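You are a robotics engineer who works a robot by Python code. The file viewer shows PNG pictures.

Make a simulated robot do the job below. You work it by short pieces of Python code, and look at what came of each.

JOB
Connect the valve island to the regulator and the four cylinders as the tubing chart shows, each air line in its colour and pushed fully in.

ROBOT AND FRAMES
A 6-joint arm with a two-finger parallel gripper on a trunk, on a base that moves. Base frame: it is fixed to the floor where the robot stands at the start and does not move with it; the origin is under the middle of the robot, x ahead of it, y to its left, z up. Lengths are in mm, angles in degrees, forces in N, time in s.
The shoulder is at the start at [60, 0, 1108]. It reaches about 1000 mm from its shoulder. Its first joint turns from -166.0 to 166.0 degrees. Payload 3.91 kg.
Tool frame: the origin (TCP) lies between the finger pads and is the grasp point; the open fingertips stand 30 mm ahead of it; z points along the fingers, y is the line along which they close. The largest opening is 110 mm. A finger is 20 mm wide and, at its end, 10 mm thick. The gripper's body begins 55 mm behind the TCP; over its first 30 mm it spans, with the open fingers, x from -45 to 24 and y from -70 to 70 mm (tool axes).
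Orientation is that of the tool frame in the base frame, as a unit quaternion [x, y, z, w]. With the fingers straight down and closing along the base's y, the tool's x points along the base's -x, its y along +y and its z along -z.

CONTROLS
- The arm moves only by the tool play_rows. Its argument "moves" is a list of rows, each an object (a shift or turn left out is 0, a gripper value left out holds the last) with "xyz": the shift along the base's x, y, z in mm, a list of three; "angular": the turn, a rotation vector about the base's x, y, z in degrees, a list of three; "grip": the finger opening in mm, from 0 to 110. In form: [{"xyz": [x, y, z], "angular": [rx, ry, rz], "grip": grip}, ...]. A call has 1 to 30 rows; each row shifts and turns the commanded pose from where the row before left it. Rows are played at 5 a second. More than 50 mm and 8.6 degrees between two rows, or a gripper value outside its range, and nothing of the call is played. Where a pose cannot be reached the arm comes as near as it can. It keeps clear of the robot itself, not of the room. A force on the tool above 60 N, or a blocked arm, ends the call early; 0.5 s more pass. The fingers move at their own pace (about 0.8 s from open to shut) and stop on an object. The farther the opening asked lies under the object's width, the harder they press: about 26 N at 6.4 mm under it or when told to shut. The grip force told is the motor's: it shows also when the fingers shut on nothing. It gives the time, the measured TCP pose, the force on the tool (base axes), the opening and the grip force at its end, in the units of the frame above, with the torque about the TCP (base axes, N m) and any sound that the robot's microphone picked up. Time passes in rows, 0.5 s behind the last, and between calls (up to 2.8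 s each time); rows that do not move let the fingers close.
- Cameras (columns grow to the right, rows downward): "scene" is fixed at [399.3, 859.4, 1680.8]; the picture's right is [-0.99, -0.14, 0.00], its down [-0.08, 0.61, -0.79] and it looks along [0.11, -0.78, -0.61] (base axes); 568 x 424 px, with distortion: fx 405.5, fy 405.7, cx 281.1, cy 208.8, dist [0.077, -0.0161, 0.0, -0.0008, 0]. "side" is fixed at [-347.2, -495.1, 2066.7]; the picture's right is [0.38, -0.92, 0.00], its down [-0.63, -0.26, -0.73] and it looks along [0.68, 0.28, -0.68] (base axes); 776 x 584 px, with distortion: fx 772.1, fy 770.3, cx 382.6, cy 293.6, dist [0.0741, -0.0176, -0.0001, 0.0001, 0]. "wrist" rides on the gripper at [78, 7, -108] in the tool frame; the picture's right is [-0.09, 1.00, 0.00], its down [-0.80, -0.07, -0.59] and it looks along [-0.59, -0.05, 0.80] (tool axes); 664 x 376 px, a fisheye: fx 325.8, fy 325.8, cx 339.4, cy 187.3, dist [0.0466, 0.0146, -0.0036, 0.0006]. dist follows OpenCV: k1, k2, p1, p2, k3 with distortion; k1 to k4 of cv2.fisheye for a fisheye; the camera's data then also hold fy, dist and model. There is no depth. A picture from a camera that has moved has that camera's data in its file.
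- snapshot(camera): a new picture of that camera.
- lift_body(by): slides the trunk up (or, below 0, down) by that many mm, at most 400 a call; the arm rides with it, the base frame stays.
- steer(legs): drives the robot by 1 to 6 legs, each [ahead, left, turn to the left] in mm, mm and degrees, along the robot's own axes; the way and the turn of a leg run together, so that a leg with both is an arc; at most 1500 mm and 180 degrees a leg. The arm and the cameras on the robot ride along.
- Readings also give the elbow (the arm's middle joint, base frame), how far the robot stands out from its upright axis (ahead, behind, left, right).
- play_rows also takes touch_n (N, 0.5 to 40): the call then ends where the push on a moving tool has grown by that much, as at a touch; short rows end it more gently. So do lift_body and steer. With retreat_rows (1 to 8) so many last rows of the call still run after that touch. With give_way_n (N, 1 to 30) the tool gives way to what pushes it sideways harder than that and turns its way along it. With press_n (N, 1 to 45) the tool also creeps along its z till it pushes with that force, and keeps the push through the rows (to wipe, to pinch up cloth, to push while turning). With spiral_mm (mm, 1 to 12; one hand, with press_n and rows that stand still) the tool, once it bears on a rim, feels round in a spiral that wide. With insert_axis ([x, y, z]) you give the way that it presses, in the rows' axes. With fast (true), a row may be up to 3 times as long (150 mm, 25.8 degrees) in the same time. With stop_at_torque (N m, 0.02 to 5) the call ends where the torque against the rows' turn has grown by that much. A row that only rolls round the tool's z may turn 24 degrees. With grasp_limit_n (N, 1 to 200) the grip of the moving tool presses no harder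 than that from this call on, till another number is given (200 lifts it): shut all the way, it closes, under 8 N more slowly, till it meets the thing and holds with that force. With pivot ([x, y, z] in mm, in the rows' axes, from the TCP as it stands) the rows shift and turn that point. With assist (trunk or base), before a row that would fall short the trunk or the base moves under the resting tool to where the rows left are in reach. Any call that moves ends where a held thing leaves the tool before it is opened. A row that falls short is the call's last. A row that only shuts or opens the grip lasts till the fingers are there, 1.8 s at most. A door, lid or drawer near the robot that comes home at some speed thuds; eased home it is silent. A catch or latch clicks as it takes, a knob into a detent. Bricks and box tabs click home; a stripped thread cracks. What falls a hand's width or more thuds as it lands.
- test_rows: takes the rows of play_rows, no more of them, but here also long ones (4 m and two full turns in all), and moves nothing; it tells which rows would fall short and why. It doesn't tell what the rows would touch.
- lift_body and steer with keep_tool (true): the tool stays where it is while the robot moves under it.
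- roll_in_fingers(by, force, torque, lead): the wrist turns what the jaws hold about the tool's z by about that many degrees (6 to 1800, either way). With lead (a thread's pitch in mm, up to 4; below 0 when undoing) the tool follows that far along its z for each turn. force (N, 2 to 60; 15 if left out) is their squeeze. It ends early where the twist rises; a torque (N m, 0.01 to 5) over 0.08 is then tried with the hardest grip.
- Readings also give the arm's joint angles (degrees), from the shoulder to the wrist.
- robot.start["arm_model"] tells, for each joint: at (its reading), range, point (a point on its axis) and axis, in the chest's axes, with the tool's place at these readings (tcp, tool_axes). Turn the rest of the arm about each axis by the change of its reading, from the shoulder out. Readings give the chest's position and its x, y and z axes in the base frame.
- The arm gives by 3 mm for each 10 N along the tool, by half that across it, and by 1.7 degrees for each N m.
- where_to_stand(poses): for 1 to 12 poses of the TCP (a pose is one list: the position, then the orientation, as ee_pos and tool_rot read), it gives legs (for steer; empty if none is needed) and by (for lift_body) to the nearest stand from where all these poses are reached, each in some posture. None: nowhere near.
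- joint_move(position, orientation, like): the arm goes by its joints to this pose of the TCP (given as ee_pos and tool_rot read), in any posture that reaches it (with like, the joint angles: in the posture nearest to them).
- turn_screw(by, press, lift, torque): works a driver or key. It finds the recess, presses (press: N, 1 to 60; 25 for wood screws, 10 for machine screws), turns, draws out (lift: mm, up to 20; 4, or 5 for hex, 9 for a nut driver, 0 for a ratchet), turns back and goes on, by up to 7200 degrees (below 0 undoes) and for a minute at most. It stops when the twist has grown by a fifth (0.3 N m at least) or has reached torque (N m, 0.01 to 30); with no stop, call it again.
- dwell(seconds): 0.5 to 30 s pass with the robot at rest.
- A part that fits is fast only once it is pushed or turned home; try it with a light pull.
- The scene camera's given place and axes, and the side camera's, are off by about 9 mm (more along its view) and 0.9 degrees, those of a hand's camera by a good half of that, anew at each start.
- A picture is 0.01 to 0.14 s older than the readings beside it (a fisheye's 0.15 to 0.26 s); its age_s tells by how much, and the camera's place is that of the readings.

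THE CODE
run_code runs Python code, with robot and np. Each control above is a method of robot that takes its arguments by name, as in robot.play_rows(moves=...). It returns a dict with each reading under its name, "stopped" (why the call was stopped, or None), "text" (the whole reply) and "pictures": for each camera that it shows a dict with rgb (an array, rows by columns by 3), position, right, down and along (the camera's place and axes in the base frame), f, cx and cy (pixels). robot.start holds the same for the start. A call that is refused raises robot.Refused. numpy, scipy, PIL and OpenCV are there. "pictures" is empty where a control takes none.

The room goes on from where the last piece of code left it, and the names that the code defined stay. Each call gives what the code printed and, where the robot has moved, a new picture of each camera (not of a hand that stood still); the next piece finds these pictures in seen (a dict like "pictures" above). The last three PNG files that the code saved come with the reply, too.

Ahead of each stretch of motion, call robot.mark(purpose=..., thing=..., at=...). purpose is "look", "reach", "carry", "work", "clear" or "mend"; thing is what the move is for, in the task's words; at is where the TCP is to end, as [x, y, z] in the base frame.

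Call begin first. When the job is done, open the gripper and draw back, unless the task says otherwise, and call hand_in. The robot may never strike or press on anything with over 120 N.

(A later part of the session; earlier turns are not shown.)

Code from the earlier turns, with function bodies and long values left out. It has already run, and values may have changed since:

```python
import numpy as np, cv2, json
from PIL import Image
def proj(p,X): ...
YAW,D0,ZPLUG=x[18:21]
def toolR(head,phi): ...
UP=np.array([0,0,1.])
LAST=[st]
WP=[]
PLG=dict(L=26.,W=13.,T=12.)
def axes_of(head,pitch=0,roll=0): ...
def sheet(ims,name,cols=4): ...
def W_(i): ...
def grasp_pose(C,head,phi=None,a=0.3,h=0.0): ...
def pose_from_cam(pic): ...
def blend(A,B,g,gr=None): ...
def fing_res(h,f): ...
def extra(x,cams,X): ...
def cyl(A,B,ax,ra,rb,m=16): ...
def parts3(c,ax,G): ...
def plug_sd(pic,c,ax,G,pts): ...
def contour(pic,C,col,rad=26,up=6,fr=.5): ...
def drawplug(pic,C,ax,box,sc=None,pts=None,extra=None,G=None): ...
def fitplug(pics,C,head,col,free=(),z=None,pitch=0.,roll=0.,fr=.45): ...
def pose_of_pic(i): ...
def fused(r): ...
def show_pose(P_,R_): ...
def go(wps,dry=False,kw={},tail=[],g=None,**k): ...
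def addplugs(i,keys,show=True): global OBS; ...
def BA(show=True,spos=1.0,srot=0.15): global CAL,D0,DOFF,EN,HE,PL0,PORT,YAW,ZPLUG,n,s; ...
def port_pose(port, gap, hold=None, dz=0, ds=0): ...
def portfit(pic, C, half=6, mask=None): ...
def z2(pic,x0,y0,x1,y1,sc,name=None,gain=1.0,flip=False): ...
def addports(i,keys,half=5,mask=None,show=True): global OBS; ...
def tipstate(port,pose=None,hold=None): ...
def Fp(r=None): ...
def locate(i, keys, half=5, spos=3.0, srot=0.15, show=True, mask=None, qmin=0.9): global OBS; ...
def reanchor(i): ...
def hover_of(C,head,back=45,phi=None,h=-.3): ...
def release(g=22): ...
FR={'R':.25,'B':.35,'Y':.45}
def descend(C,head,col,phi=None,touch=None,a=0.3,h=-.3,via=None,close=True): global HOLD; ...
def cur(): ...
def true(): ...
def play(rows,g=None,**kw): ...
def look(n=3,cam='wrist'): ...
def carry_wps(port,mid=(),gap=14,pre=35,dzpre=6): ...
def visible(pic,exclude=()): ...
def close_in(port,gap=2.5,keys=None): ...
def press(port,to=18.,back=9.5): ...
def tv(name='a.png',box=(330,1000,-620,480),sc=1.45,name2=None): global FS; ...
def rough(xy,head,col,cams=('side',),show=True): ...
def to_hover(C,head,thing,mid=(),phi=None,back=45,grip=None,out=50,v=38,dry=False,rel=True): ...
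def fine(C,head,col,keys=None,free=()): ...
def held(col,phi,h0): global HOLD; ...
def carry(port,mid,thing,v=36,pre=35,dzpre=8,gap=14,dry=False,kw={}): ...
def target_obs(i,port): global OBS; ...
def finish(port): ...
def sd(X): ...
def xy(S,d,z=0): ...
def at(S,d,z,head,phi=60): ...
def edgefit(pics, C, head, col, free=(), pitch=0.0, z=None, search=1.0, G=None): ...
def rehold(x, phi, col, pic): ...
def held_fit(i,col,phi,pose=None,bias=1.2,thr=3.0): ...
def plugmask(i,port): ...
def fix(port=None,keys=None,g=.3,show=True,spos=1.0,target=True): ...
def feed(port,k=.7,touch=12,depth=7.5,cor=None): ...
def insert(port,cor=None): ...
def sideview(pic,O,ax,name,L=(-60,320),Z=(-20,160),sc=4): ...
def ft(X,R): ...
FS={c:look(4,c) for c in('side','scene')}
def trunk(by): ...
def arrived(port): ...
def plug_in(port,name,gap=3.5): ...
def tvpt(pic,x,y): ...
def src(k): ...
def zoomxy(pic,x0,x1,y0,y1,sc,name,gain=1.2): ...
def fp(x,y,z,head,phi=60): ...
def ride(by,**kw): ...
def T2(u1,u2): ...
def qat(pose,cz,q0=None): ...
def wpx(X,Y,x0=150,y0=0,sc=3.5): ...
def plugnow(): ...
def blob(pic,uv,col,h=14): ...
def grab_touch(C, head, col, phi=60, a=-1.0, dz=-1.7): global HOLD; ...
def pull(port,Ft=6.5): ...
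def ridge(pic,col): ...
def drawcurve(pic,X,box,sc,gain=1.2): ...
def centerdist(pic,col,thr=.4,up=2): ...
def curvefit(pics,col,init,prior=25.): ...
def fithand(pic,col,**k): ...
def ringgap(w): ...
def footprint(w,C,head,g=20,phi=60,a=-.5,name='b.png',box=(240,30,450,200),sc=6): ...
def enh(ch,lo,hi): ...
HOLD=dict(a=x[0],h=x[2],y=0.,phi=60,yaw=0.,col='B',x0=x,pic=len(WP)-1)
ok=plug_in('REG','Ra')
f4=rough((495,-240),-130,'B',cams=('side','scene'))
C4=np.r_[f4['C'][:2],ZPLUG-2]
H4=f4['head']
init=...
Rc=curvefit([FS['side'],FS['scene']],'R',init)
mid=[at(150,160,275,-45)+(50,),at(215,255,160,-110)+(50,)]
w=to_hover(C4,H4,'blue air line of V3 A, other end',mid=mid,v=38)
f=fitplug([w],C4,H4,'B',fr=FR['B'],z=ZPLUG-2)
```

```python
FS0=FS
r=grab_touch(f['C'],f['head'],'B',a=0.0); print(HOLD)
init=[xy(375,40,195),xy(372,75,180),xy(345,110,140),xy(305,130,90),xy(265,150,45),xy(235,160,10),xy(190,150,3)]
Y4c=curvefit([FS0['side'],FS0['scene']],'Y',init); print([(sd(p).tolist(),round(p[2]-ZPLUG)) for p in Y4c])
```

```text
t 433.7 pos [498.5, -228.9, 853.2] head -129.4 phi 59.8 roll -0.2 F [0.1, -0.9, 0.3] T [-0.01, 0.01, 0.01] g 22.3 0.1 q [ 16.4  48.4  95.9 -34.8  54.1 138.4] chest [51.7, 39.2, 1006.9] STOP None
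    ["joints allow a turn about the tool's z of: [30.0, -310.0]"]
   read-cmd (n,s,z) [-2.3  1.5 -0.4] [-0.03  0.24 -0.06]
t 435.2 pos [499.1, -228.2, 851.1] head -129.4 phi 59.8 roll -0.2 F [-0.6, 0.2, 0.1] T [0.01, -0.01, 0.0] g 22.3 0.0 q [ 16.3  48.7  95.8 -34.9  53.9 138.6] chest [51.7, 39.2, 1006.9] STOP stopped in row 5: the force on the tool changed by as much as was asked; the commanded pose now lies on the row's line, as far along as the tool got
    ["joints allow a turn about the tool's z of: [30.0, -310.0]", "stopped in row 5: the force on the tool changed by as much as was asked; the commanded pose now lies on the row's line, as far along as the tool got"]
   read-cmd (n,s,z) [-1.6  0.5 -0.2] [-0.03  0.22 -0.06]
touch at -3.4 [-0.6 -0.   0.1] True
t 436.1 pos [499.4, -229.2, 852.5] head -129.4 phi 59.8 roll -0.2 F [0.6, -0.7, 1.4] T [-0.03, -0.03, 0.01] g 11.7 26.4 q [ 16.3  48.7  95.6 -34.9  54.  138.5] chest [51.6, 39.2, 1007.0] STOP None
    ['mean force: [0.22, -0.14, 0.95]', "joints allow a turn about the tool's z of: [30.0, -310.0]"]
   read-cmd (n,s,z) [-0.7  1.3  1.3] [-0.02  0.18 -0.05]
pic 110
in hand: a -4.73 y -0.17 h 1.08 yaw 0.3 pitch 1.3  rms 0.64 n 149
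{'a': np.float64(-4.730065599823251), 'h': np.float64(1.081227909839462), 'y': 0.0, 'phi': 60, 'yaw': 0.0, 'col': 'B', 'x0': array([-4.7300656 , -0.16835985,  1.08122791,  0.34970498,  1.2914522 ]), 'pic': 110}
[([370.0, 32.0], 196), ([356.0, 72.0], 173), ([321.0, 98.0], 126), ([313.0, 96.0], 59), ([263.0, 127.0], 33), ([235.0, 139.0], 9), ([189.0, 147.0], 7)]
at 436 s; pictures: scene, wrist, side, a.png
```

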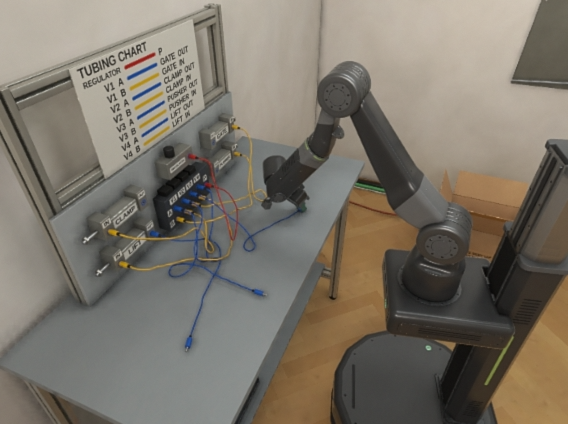

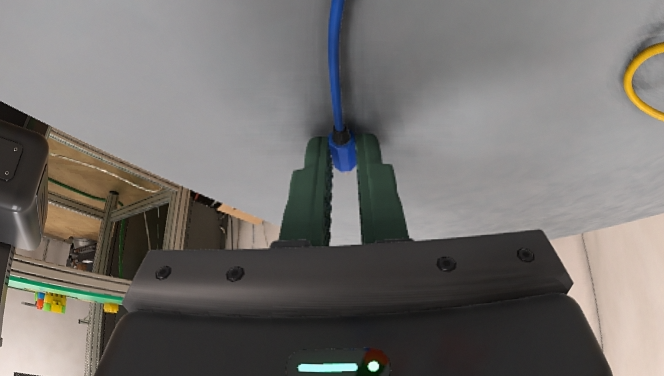

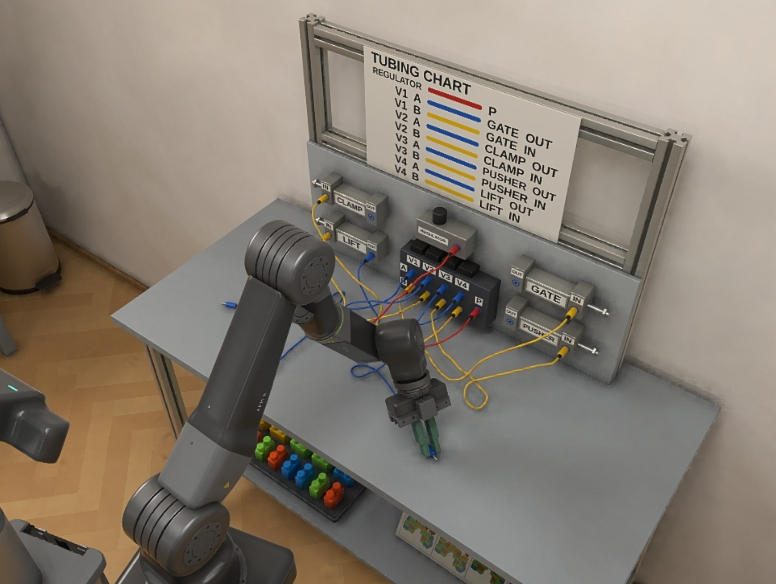

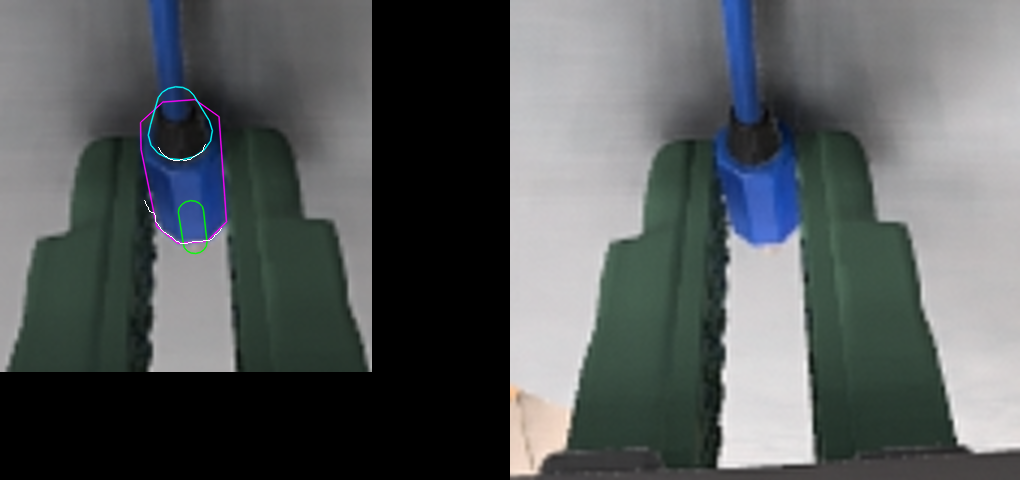

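```python
w=look(10)
ims=[z2(WP[i],315,115,375,190,8,None,1.3) for i in (86,100,len(WP)-1)]
sheet(ims,'a.png')
for h in (1,0,-1,-2,-3,-4):
    x,im=fithand(w,'B',h=h,phi=60,sp=3)
S=look(12,'side'); z2(S,405,415,455,470,18,'b.png',1.3)
```

```text
pic 111
in hand: a -4.76 y -0.17 h 1.09 yaw 0.3 pitch 1.3  rms 0.68 n 149
in hand: a -2.93 y -0.26 h 0.10 yaw 0.2 pitch 1.8  rms 0.70 n 149
in hand: a -1.08 y -0.35 h -0.89 yaw 0.2 pitch 2.2  rms 0.72 n 148
in hand: a 0.78 y -0.45 h -1.88 yaw 0.1 pitch 2.7  rms 0.74 n 148
in hand: a 2.62 y -0.53 h -2.88 yaw 0.0 pitch 3.3  rms 0.77 n 150
in hand: a 4.48 y -0.63 h -3.87 yaw -0.0 pitch 3.8  rms 0.80 n 151
at 436 s; pictures: a.png, b.png
```

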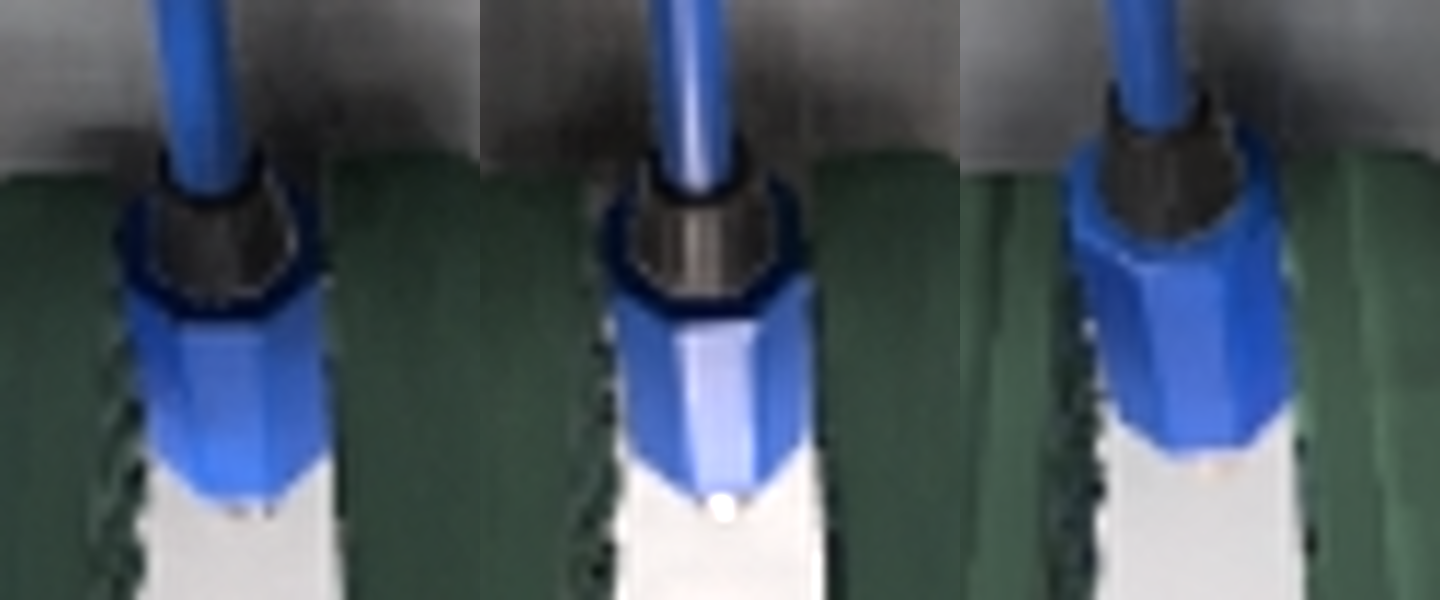

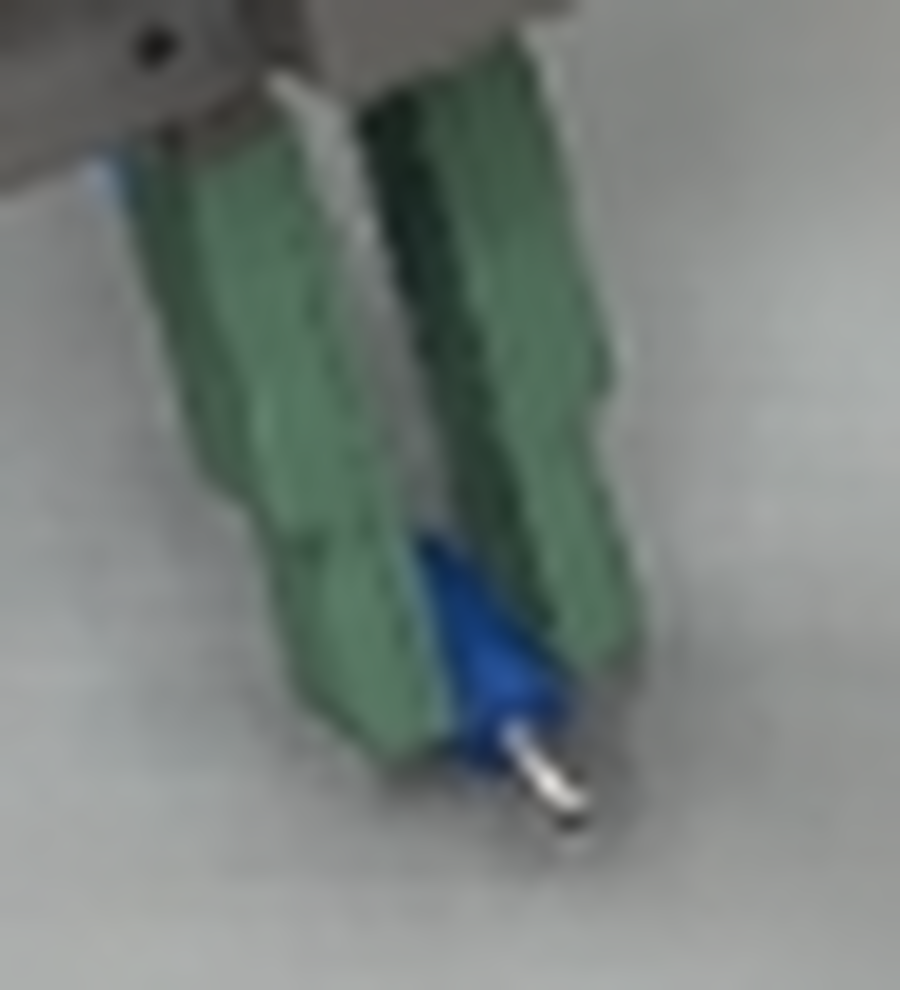

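```python
def overlay_hand(S,hyps,name='b.png',half=28,sc=18):
    P_,R_=true(); Rn=toolR(0,60); c=proj(S,P_+20*R_[:,2])[0]; box=(int(c[0]-half),int(c[1]-half),int(c[0]+half),int(c[1]+half))
    im=z2(S,*box,sc,None,1.3).copy(); pr=lambda X:((proj(S,X)-box[:2]+.5)*sc).astype(np.int32)
    g=LAST[0]['grip_width']
    for sg in(1,-1):
        for zt in(30,10):
            cv2.polylines(im,[pr(P_+np.array([[x,sg*y,zt] for x,y in((-10,g/2),(10,g/2),(10,g/2+10),(-10,g/2+10))])@R_.T)],True,(255,255,0),1)
    for (a,h),colr in zip(hyps,((255,0,0),(0,255,255),(255,0,255))):
        for l,rad in((PLG['L']/2,6.3),(PLG['L']/2+PLG['T'],2.2)):
            t=np.linspace(0,2*np.pi,17); X=np.c_[np.full(17,a+l),rad*np.cos(t),h+rad*np.sin(t)]
            cv2.polylines(im,[pr(P_+((X+30*Rn[:,2])@Rn)@R_.T)],True,colr,1)
    Image.fromarray(im).save(name)
overlay_hand(S,[(-4.7,1.1),(2.6,-2.9)]); print(PLG)
```

```text
{'L': 24.5, 'W': 12.1, 'T': 11.8, 'r1': 4.9, 'r2': 2.8, 'Lc': 8.0, 'rt': 2.2}
at 436 s; pictures: b.png
```

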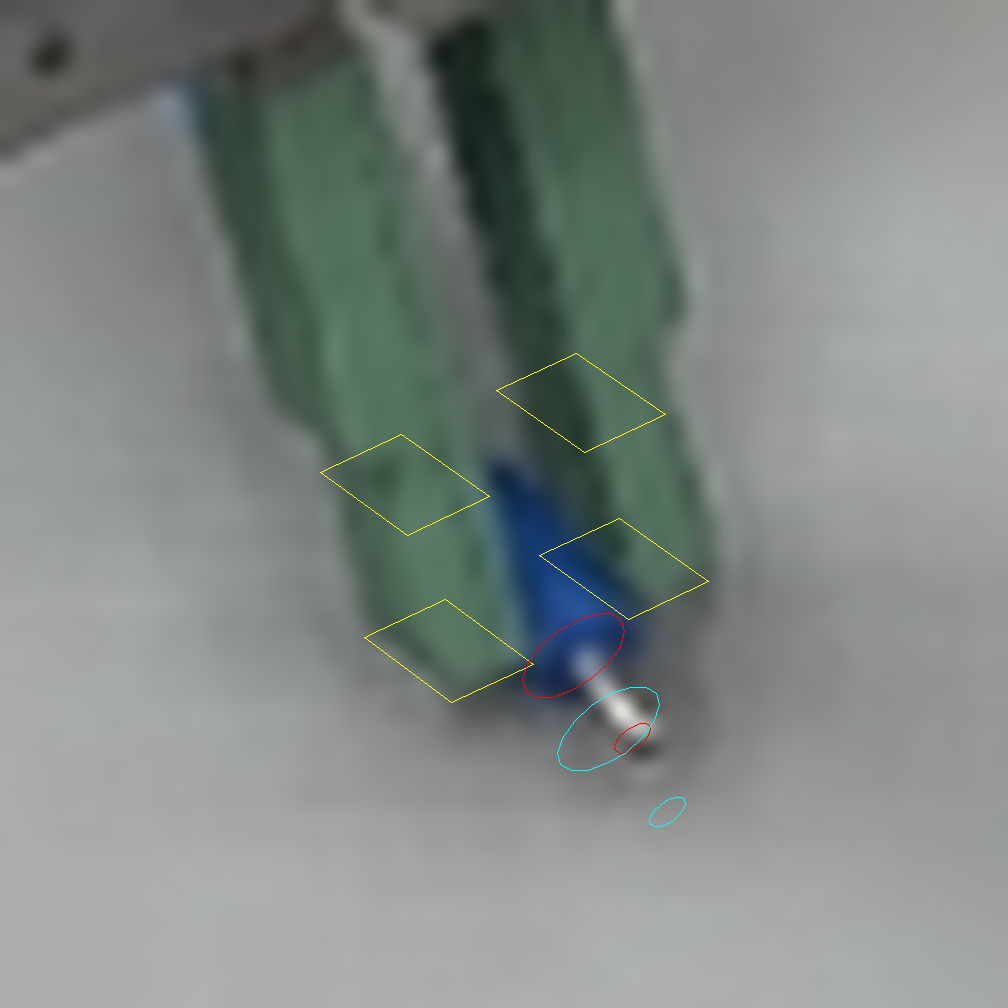

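```python
P_,R_=cur(); u=axes_of(f['head'])[0]
robot.mark(purpose='mend',thing='blue air line of V3 A, grip further back on the plug',at=(P_-6.5*u).round().tolist())
r=play([{'grip':17}])
r=play([{'xyz':(-3*u+0.8*UP).tolist()},{'xyz':(-3.5*u-0.8*UP).tolist()},{},{'grip':0}])
w=look(); x,im=fithand(w,'B',h=1,phi=60,sp=3); HOLD=dict(a=x[0],h=x[2],y=0.,phi=60,yaw=0.,col='B',x0=x,pic=len(WP)-1)
sheet([im,z2(w,260,90,430,250,3,None,1.3)],'a.png')
S=look(12,'side'); overlay_hand(S,[(x[0],x[2]),(x[0]+3.7,x[2]-2)])
```

```text
t 436.9 pos [499.5, -228.7, 852.0] head -129.2 phi 59.8 roll -0.1 F [0.7, 0.1, 1.9] T [-0.04, -0.01, 0.01] g 16.7 0.2 q [ 16.3  48.8  95.7 -35.   54.  138.6] chest [51.7, 39.2, 1006.9] STOP None
    ['mean force: [0.25, -0.55, 2.05]', "joints allow a turn about the tool's z of: [30.0, -310.0]"]
   read-cmd (n,s,z) [-0.6  0.5  0.5] [-0.1   0.13  0.14]
t 438.2 pos [503.9, -224.4, 851.8] head -129.3 phi 60.1 roll 0.1 F [-0.6, 1.3, 0.7] T [0.02, -0.02, 0.0] g 11.8 26.0 q [ 15.7  48.7  95.4 -34.4  54.2 138.7] chest [51.7, 39.3, 1006.9] STOP None
    ['mean force: [-0.01, -0.03, 0.16]', "joints allow a turn about the tool's z of: [30.0, -310.0]"]
   read-cmd (n,s,z) [-0.2  1.1  0.3] [ 0.02 -0.21  0.03]
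pic 112
in hand: a 1.06 y -0.58 h 1.11 yaw -1.8 pitch 0.5  rms 0.53 n 170
at 438 s; pictures: scene, wrist, side, a.png, b.png
```

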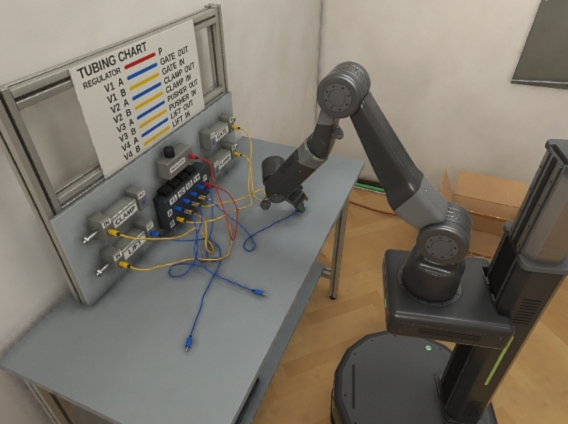

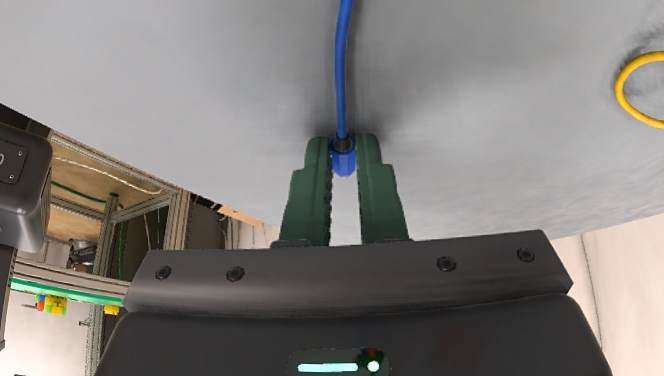

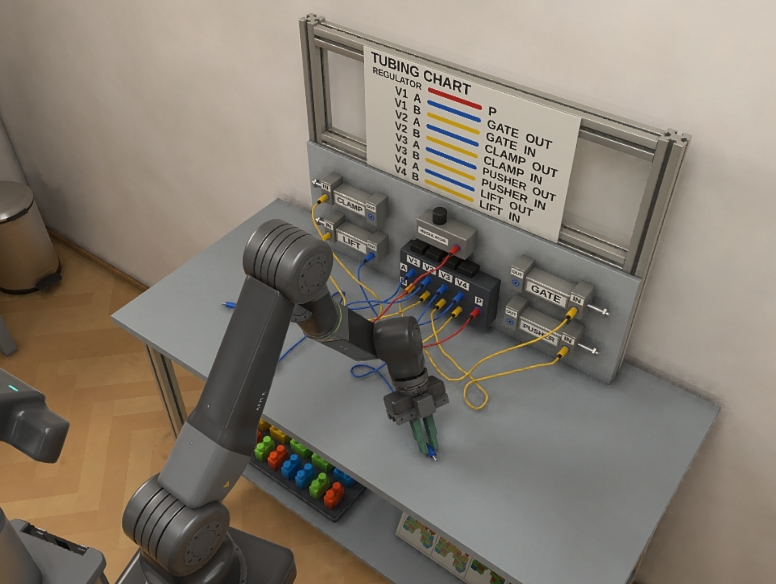

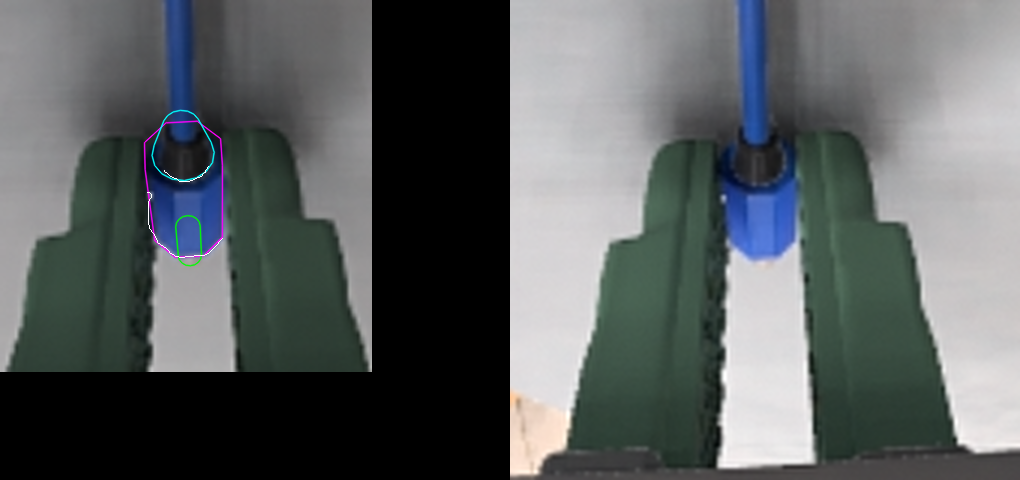

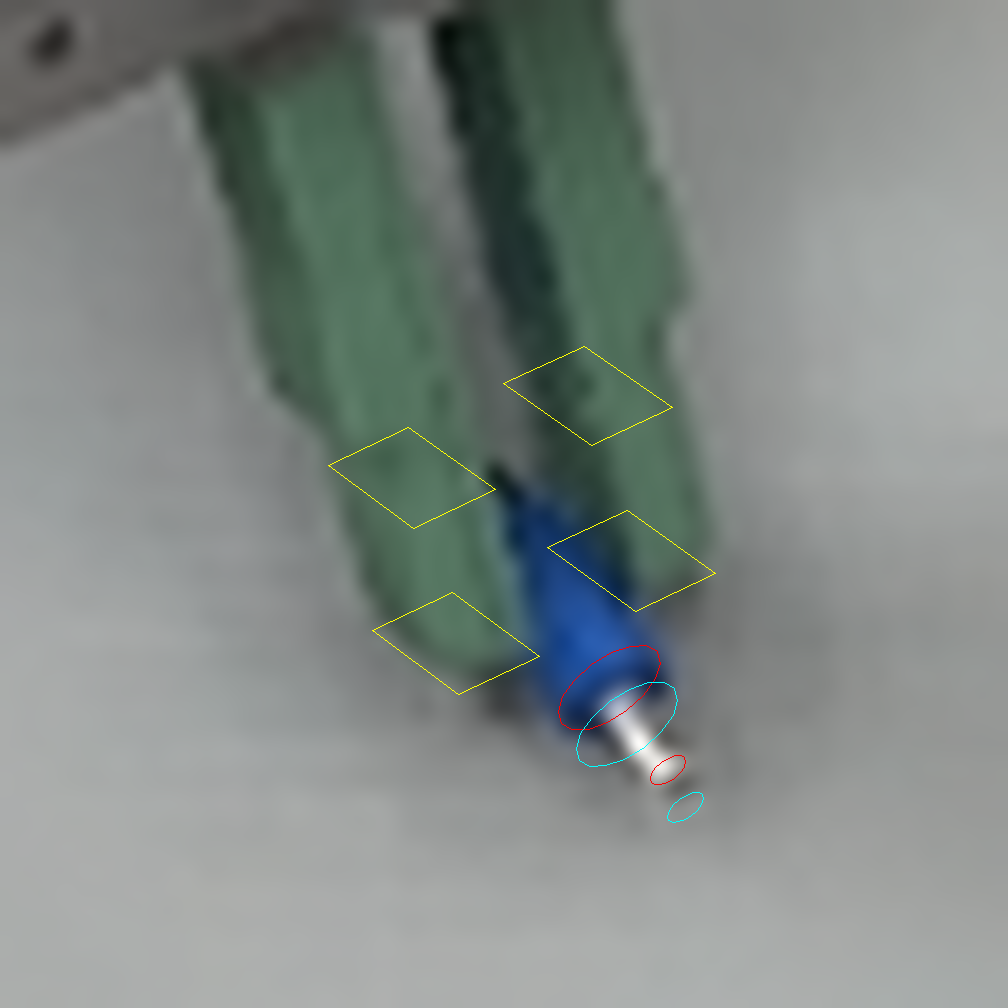

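```python
HOLD.update(a=2.0,h=0.6)
mid=[at(263,305,45,-122)+(25,),at(258,235,130,-68)+(60,),at(246,122,140,-19)+(35,)]
carry('PO',mid,'blue air line of V3 A',dry=True,pre=22,dzpre=14)
w=carry('PO',mid,'blue air line of V3 A',pre=22,dzpre=14,v=32)
```

```text
19 rows; q min [ 15.  33.  62. -43.  29. -13.   0.] max [ 24.  51.  99.   7.  55. 139.   0.] end [ 23.  51.  62.   7.  37. -13.   0.] dq [ 1.  5.  6.  9.  3. 15.  0.] clear of face plane 32, lowest -2.1 over table
19 rows; q min [ 15.  33.  62. -43.  29. -13.   0.] max [ 24.  51.  99.   7.  55. 139.   0.] end [ 23.  51.  62.   7.  37. -13.   0.] dq [ 1.  4.  6.  9.  3. 16.  0.] clear of face plane 32, lowest -2.1 over table
t 442.5 pos [747.3, -288.7, 937.3] head -15.1 phi 60.2 roll 0.2 F [0.3, -0.1, 0.4] T [0.01, -0.01, 0.01] g 11.8 26.0 q [ 23.4  51.8  61.7   7.2  37.1 -13. ] chest [52.0, 38.9, 1006.9] STOP None
    ["joints allow a turn about the tool's z of: [180.0, -160.0]"]
   read-cmd (n,s,z) [-0.1  0.3 -2. ] [ 0.25  0.16 -0.16]
pic 113
in hand: a 2.18 y -0.10 h 0.67 yaw -1.3 pitch 2.5  rms 0.71 n 157
  PO ds -0.77 dz -0.48 q 0.97;
  e [0.12 0.59 0.31] [-0.02 -0.02 -0.04] rms 0.09 pos [ 747.3 -289.4  938.1] head -15.1 phi 60.1 roll 0.1
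  tip in/right/up [-14.    1.   -1.3]  commanded [-14.    0.3  -0.7]
  ring residual ds -0.02 dz -0.02 q 0.97
at 442 s; pictures: scene, wrist, side, a.png
```

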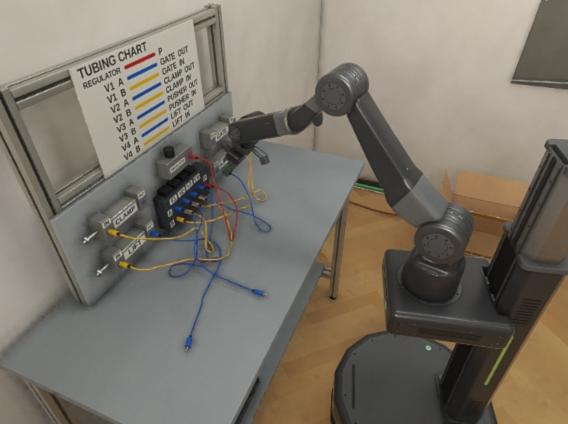

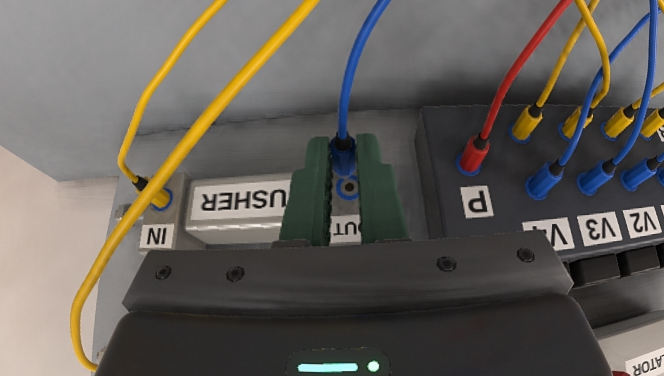

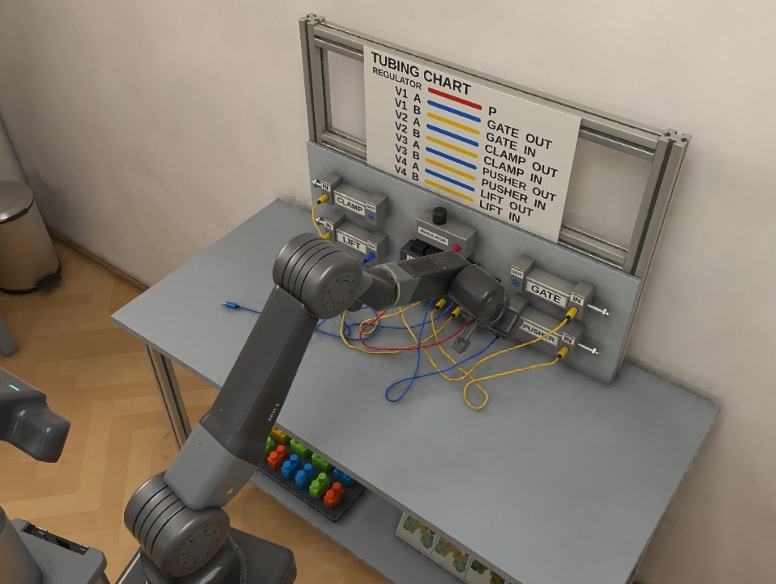

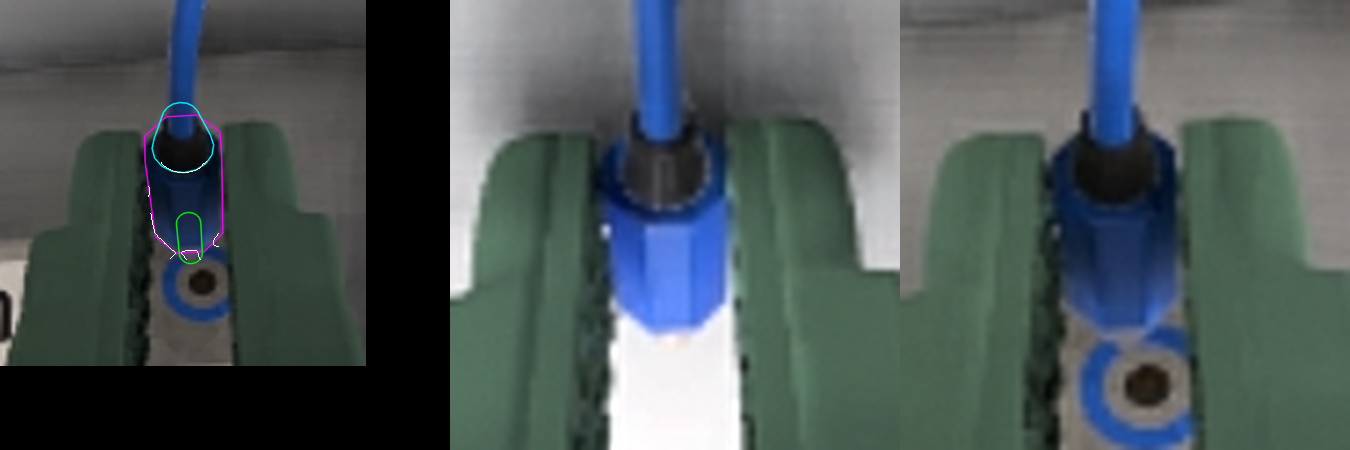

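```python
ok=plug_in('PO','B4f'); print(ok)
tv('b.png',box=(450,1000,-400,400),sc=1.8)
z2(FS['scene'],130,170,330,380,6,'c.png',1.2)
```

```text
t 443.6 pos [759.0, -291.5, 938.6] head -15.0 phi 60.2 roll 0.3 F [-0.3, 0.9, -0.1] T [0.01, 0.0, -0.01] g 11.8 25.6 q [ 23.2  52.9  59.4   6.9  38.3 -12.4] chest [51.2, 38.9, 1007.9] STOP None
    ["joints allow a turn about the tool's z of: [180.0, -160.0]"]
   read-cmd (n,s,z) [ 1.4  0.  -0.7] [ 0.36  0.14 -0.13]
pic 114
  PO ds -0.60 dz 0.59 q 0.99;
  e [-0.19  0.46 -0.37] [-0.01  0.03 -0.03] rms 0.08 pos [ 758.4 -291.9  938.3] head -15.0 phi 60.2 roll 0.2
  tip in/right/up [-2.7  0.5 -1.1]  commanded [-3.2 -0.  -0.2]
  ring residual ds -0.02 dz 0.03 q 0.99
t 445.0 pos [766.5, -292.6, 938.8] head -15.0 phi 60.4 roll 0.0 F [-6.0, 1.9, -0.7] T [0.07, 0.19, 0.04] g 11.8 26.2 q [ 23.   53.8  57.4   6.4  39.4 -12. ] chest [51.2, 40.3, 1007.9] STOP None
    ["joints allow a turn about the tool's z of: [180.0, -160.0]"]
   read-cmd (n,s,z) [-2.  -0.5 -1.1] [ 0.07  0.4  -0.04]
  fed: tip [ 5.3 -0.8 -0.8] cmd [ 7.5 -0.4  0.6] F [-6.3 -0.3 -0.7]
t 446.1 pos [772.0, -294.7, 938.9] head -14.9 phi 60.9 roll 0.1 F [-18.2, 5.5, -0.7] T [0.13, 0.46, 0.05] g 11.8 26.1 q [ 22.9  55.   55.3   6.   41.1 -11.5] chest [49.3, 40.1, 1008.8] STOP None
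    ["joints allow a turn about the tool's z of: [180.0, -160.0]", 'heard: snap']
   read-cmd (n,s,z) [-6.7  0.1 -1. ] [ 0.24  0.85 -0.02]
  pressed: tip [10.9 -0.3 -1. ] cmd [18.  -0.4  0.6] F [-19.   -0.6  -0.7] ['heard: snap']
t 447.2 pos [770.9, -294.1, 937.8] head -15.0 phi 59.3 roll -0.1 F [8.8, -4.5, -1.9] T [-0.06, -0.09, -0.04] g 11.8 26.4 q [ 22.9  53.9  57.6   6.4  38.1 -11.8] chest [52.3, 38.2, 1007.6] STOP None
    ['mean force: [8.14, -3.55, -1.22]', "joints allow a turn about the tool's z of: [180.0, -160.0]"]
   read-cmd (n,s,z) [ 3.7 -0.2 -2.1] [-0.29 -0.65 -0.11]
pic 115
  no port seen
  tip in/right/up [10.4 -0.4 -1. ]  commanded [ 6.4 -0.4  0.6]
  pulled: F [ 8.8  1.3 -1.2] [] ring 
HOLDS
True
at 447 s; pictures: scene, wrist, side, a.png, b.png, c.png
```

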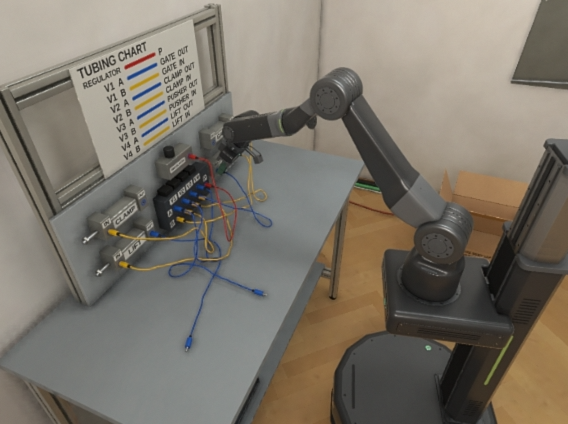

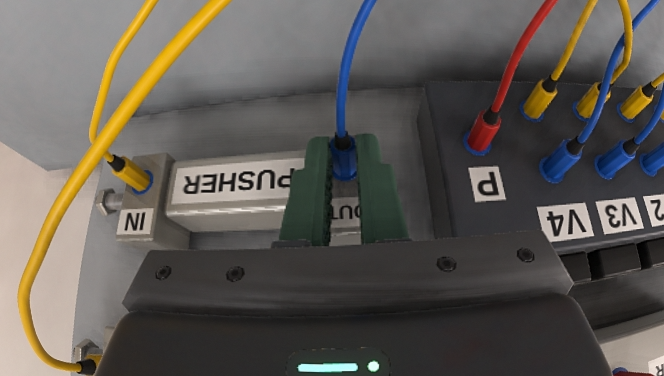

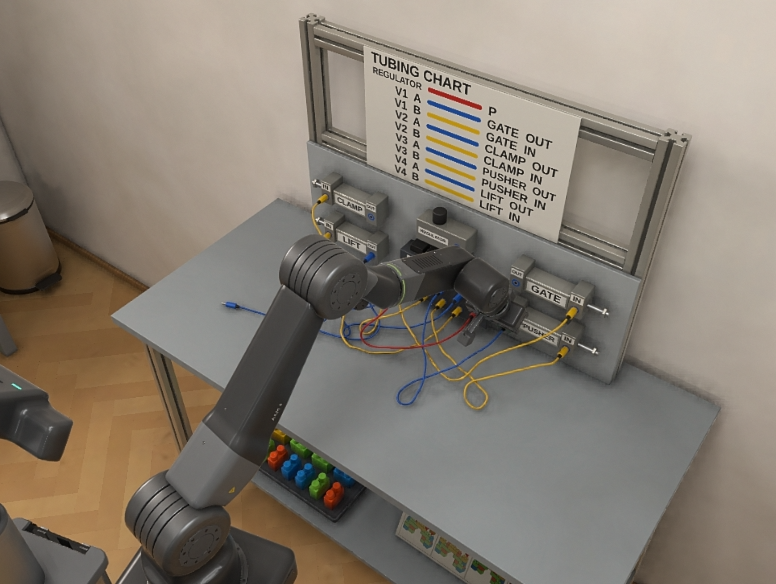

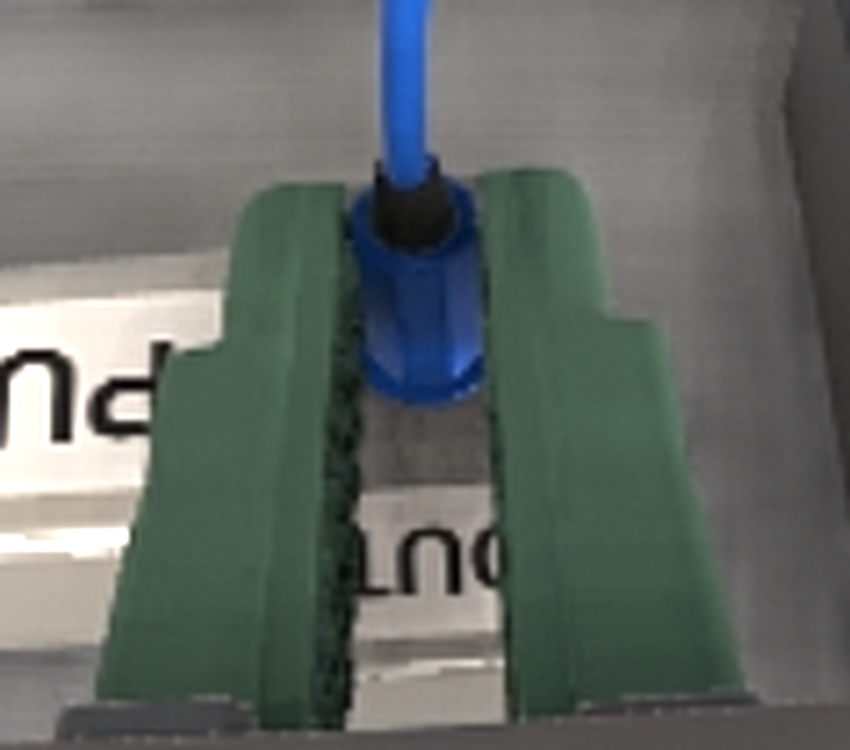

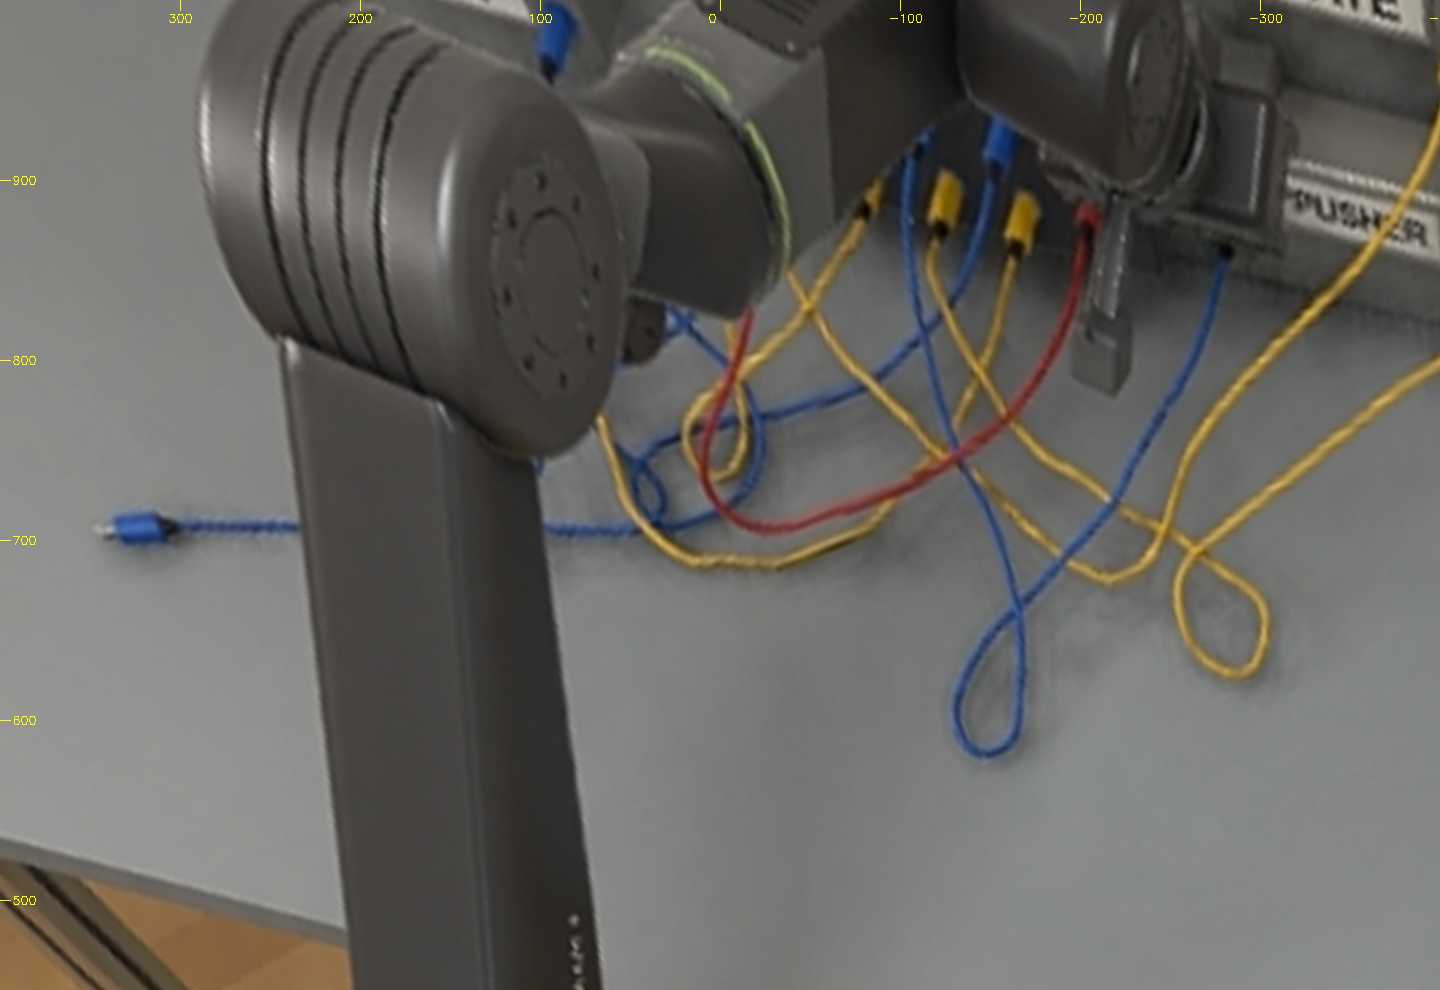

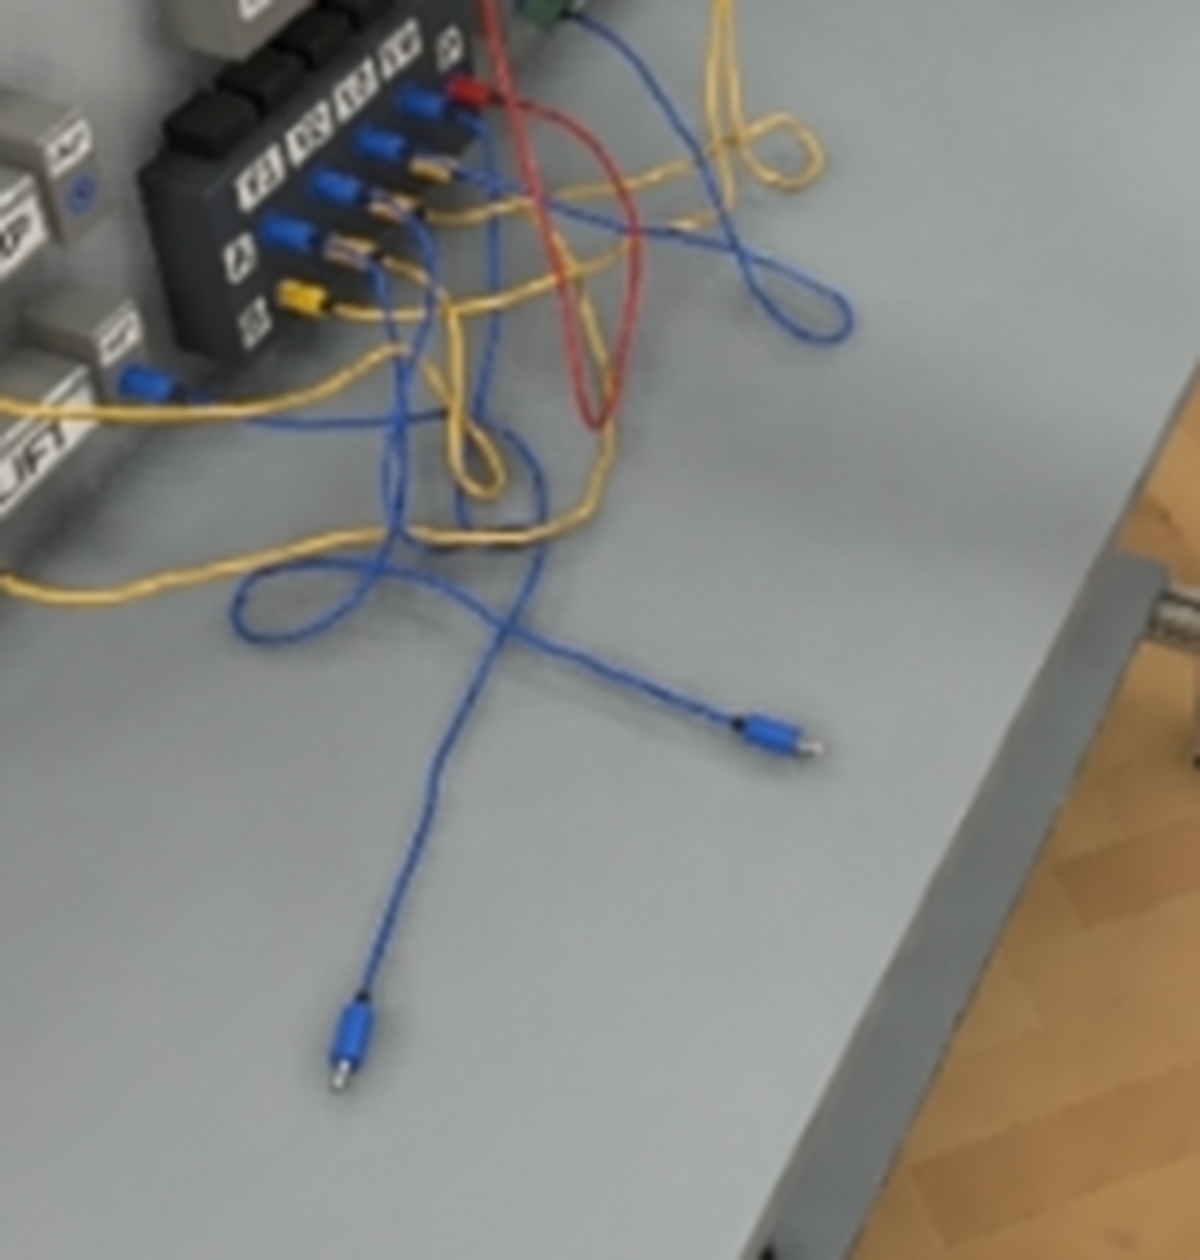

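```python
f2=rough((570,147),165,'B',cams=('scene',)); f3=fitplug([FS0['side'],FS0['scene']],np.r_[570,147,ZPLUG],165,'B',fr=.4); print(f3['C'].round(1),f3['head'])
C2=np.r_[f3['C'][:2],ZPLUG-2]; H2=f3['head']; print(sd(C2))
mid=[at(215,165,195,5)+(50,),at(60,290,175,70)+(70,),at(-105,300,125,142)+(50,)]
to_hover(C2,H2,'x',mid=mid,dry=True)
w=to_hover(C2,H2,'blue air line of V1 A, other end',mid=mid,v=38)
f=fitplug([w],C2,H2,'B',fr=FR['B'],z=ZPLUG-2); print(f['C'].round(1),round(f['head'],1),f['rms'])
sheet(f['ims']+[z2(w,220,40,470,250,3,None,1.2)],'a.png')
tv('b.png',box=(520,1000,-250,400),sc=2.1)
```

```text
rough [569.6 146.8 828.6] 164.1 0.34
[568.8 144.8 828.6] 166.59222829984952
[-126.  339.]
28 rows; q min [ -13.   27.   58.    6.   39. -157.    0.] max [ 26.  54.  83.  32.  92. -12.   0.] end [ -13.   53.   67.   13.   87. -157.    0.] dq [ 3.  5.  4.  4.  3. 10.  0.] clear of face plane 11, lowest 37.7 over table
28 rows; q min [ -13.   27.   58.    6.   39. -157.    0.] max [ 26.  54.  83.  32.  92. -12.   0.] end [ -13.   53.   67.   13.   87. -157.    0.] dq [ 3.  5.  4.  4.  3. 10.  0.] clear of face plane 11, lowest 37.7 over table
released 21.9 [ 0.6 -0.2  0.1]
t 455.0 pos [604.7, 136.2, 890.8] head -193.3 phi 60.0 roll -0.3 F [-0.3, -0.4, -0.3] T [0.05, 0.0, -0.01] g 21.9 0.1 q [ -13.    53.2   66.7   13.1   87.5 -157.7] chest [51.1, 40.9, 1007.5] STOP None
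    ["joints allow a turn about the tool's z of: [330.0, -10.0]"]
   read-cmd (n,s,z) [-0.2  0.1 -0.5] [ 0.25 -0.05  0.15]
pic 116
[569.3 145.3 826.6] 165.2 0.4885400560462327
at 455 s; pictures: scene, wrist, side, a.png, b.png
```

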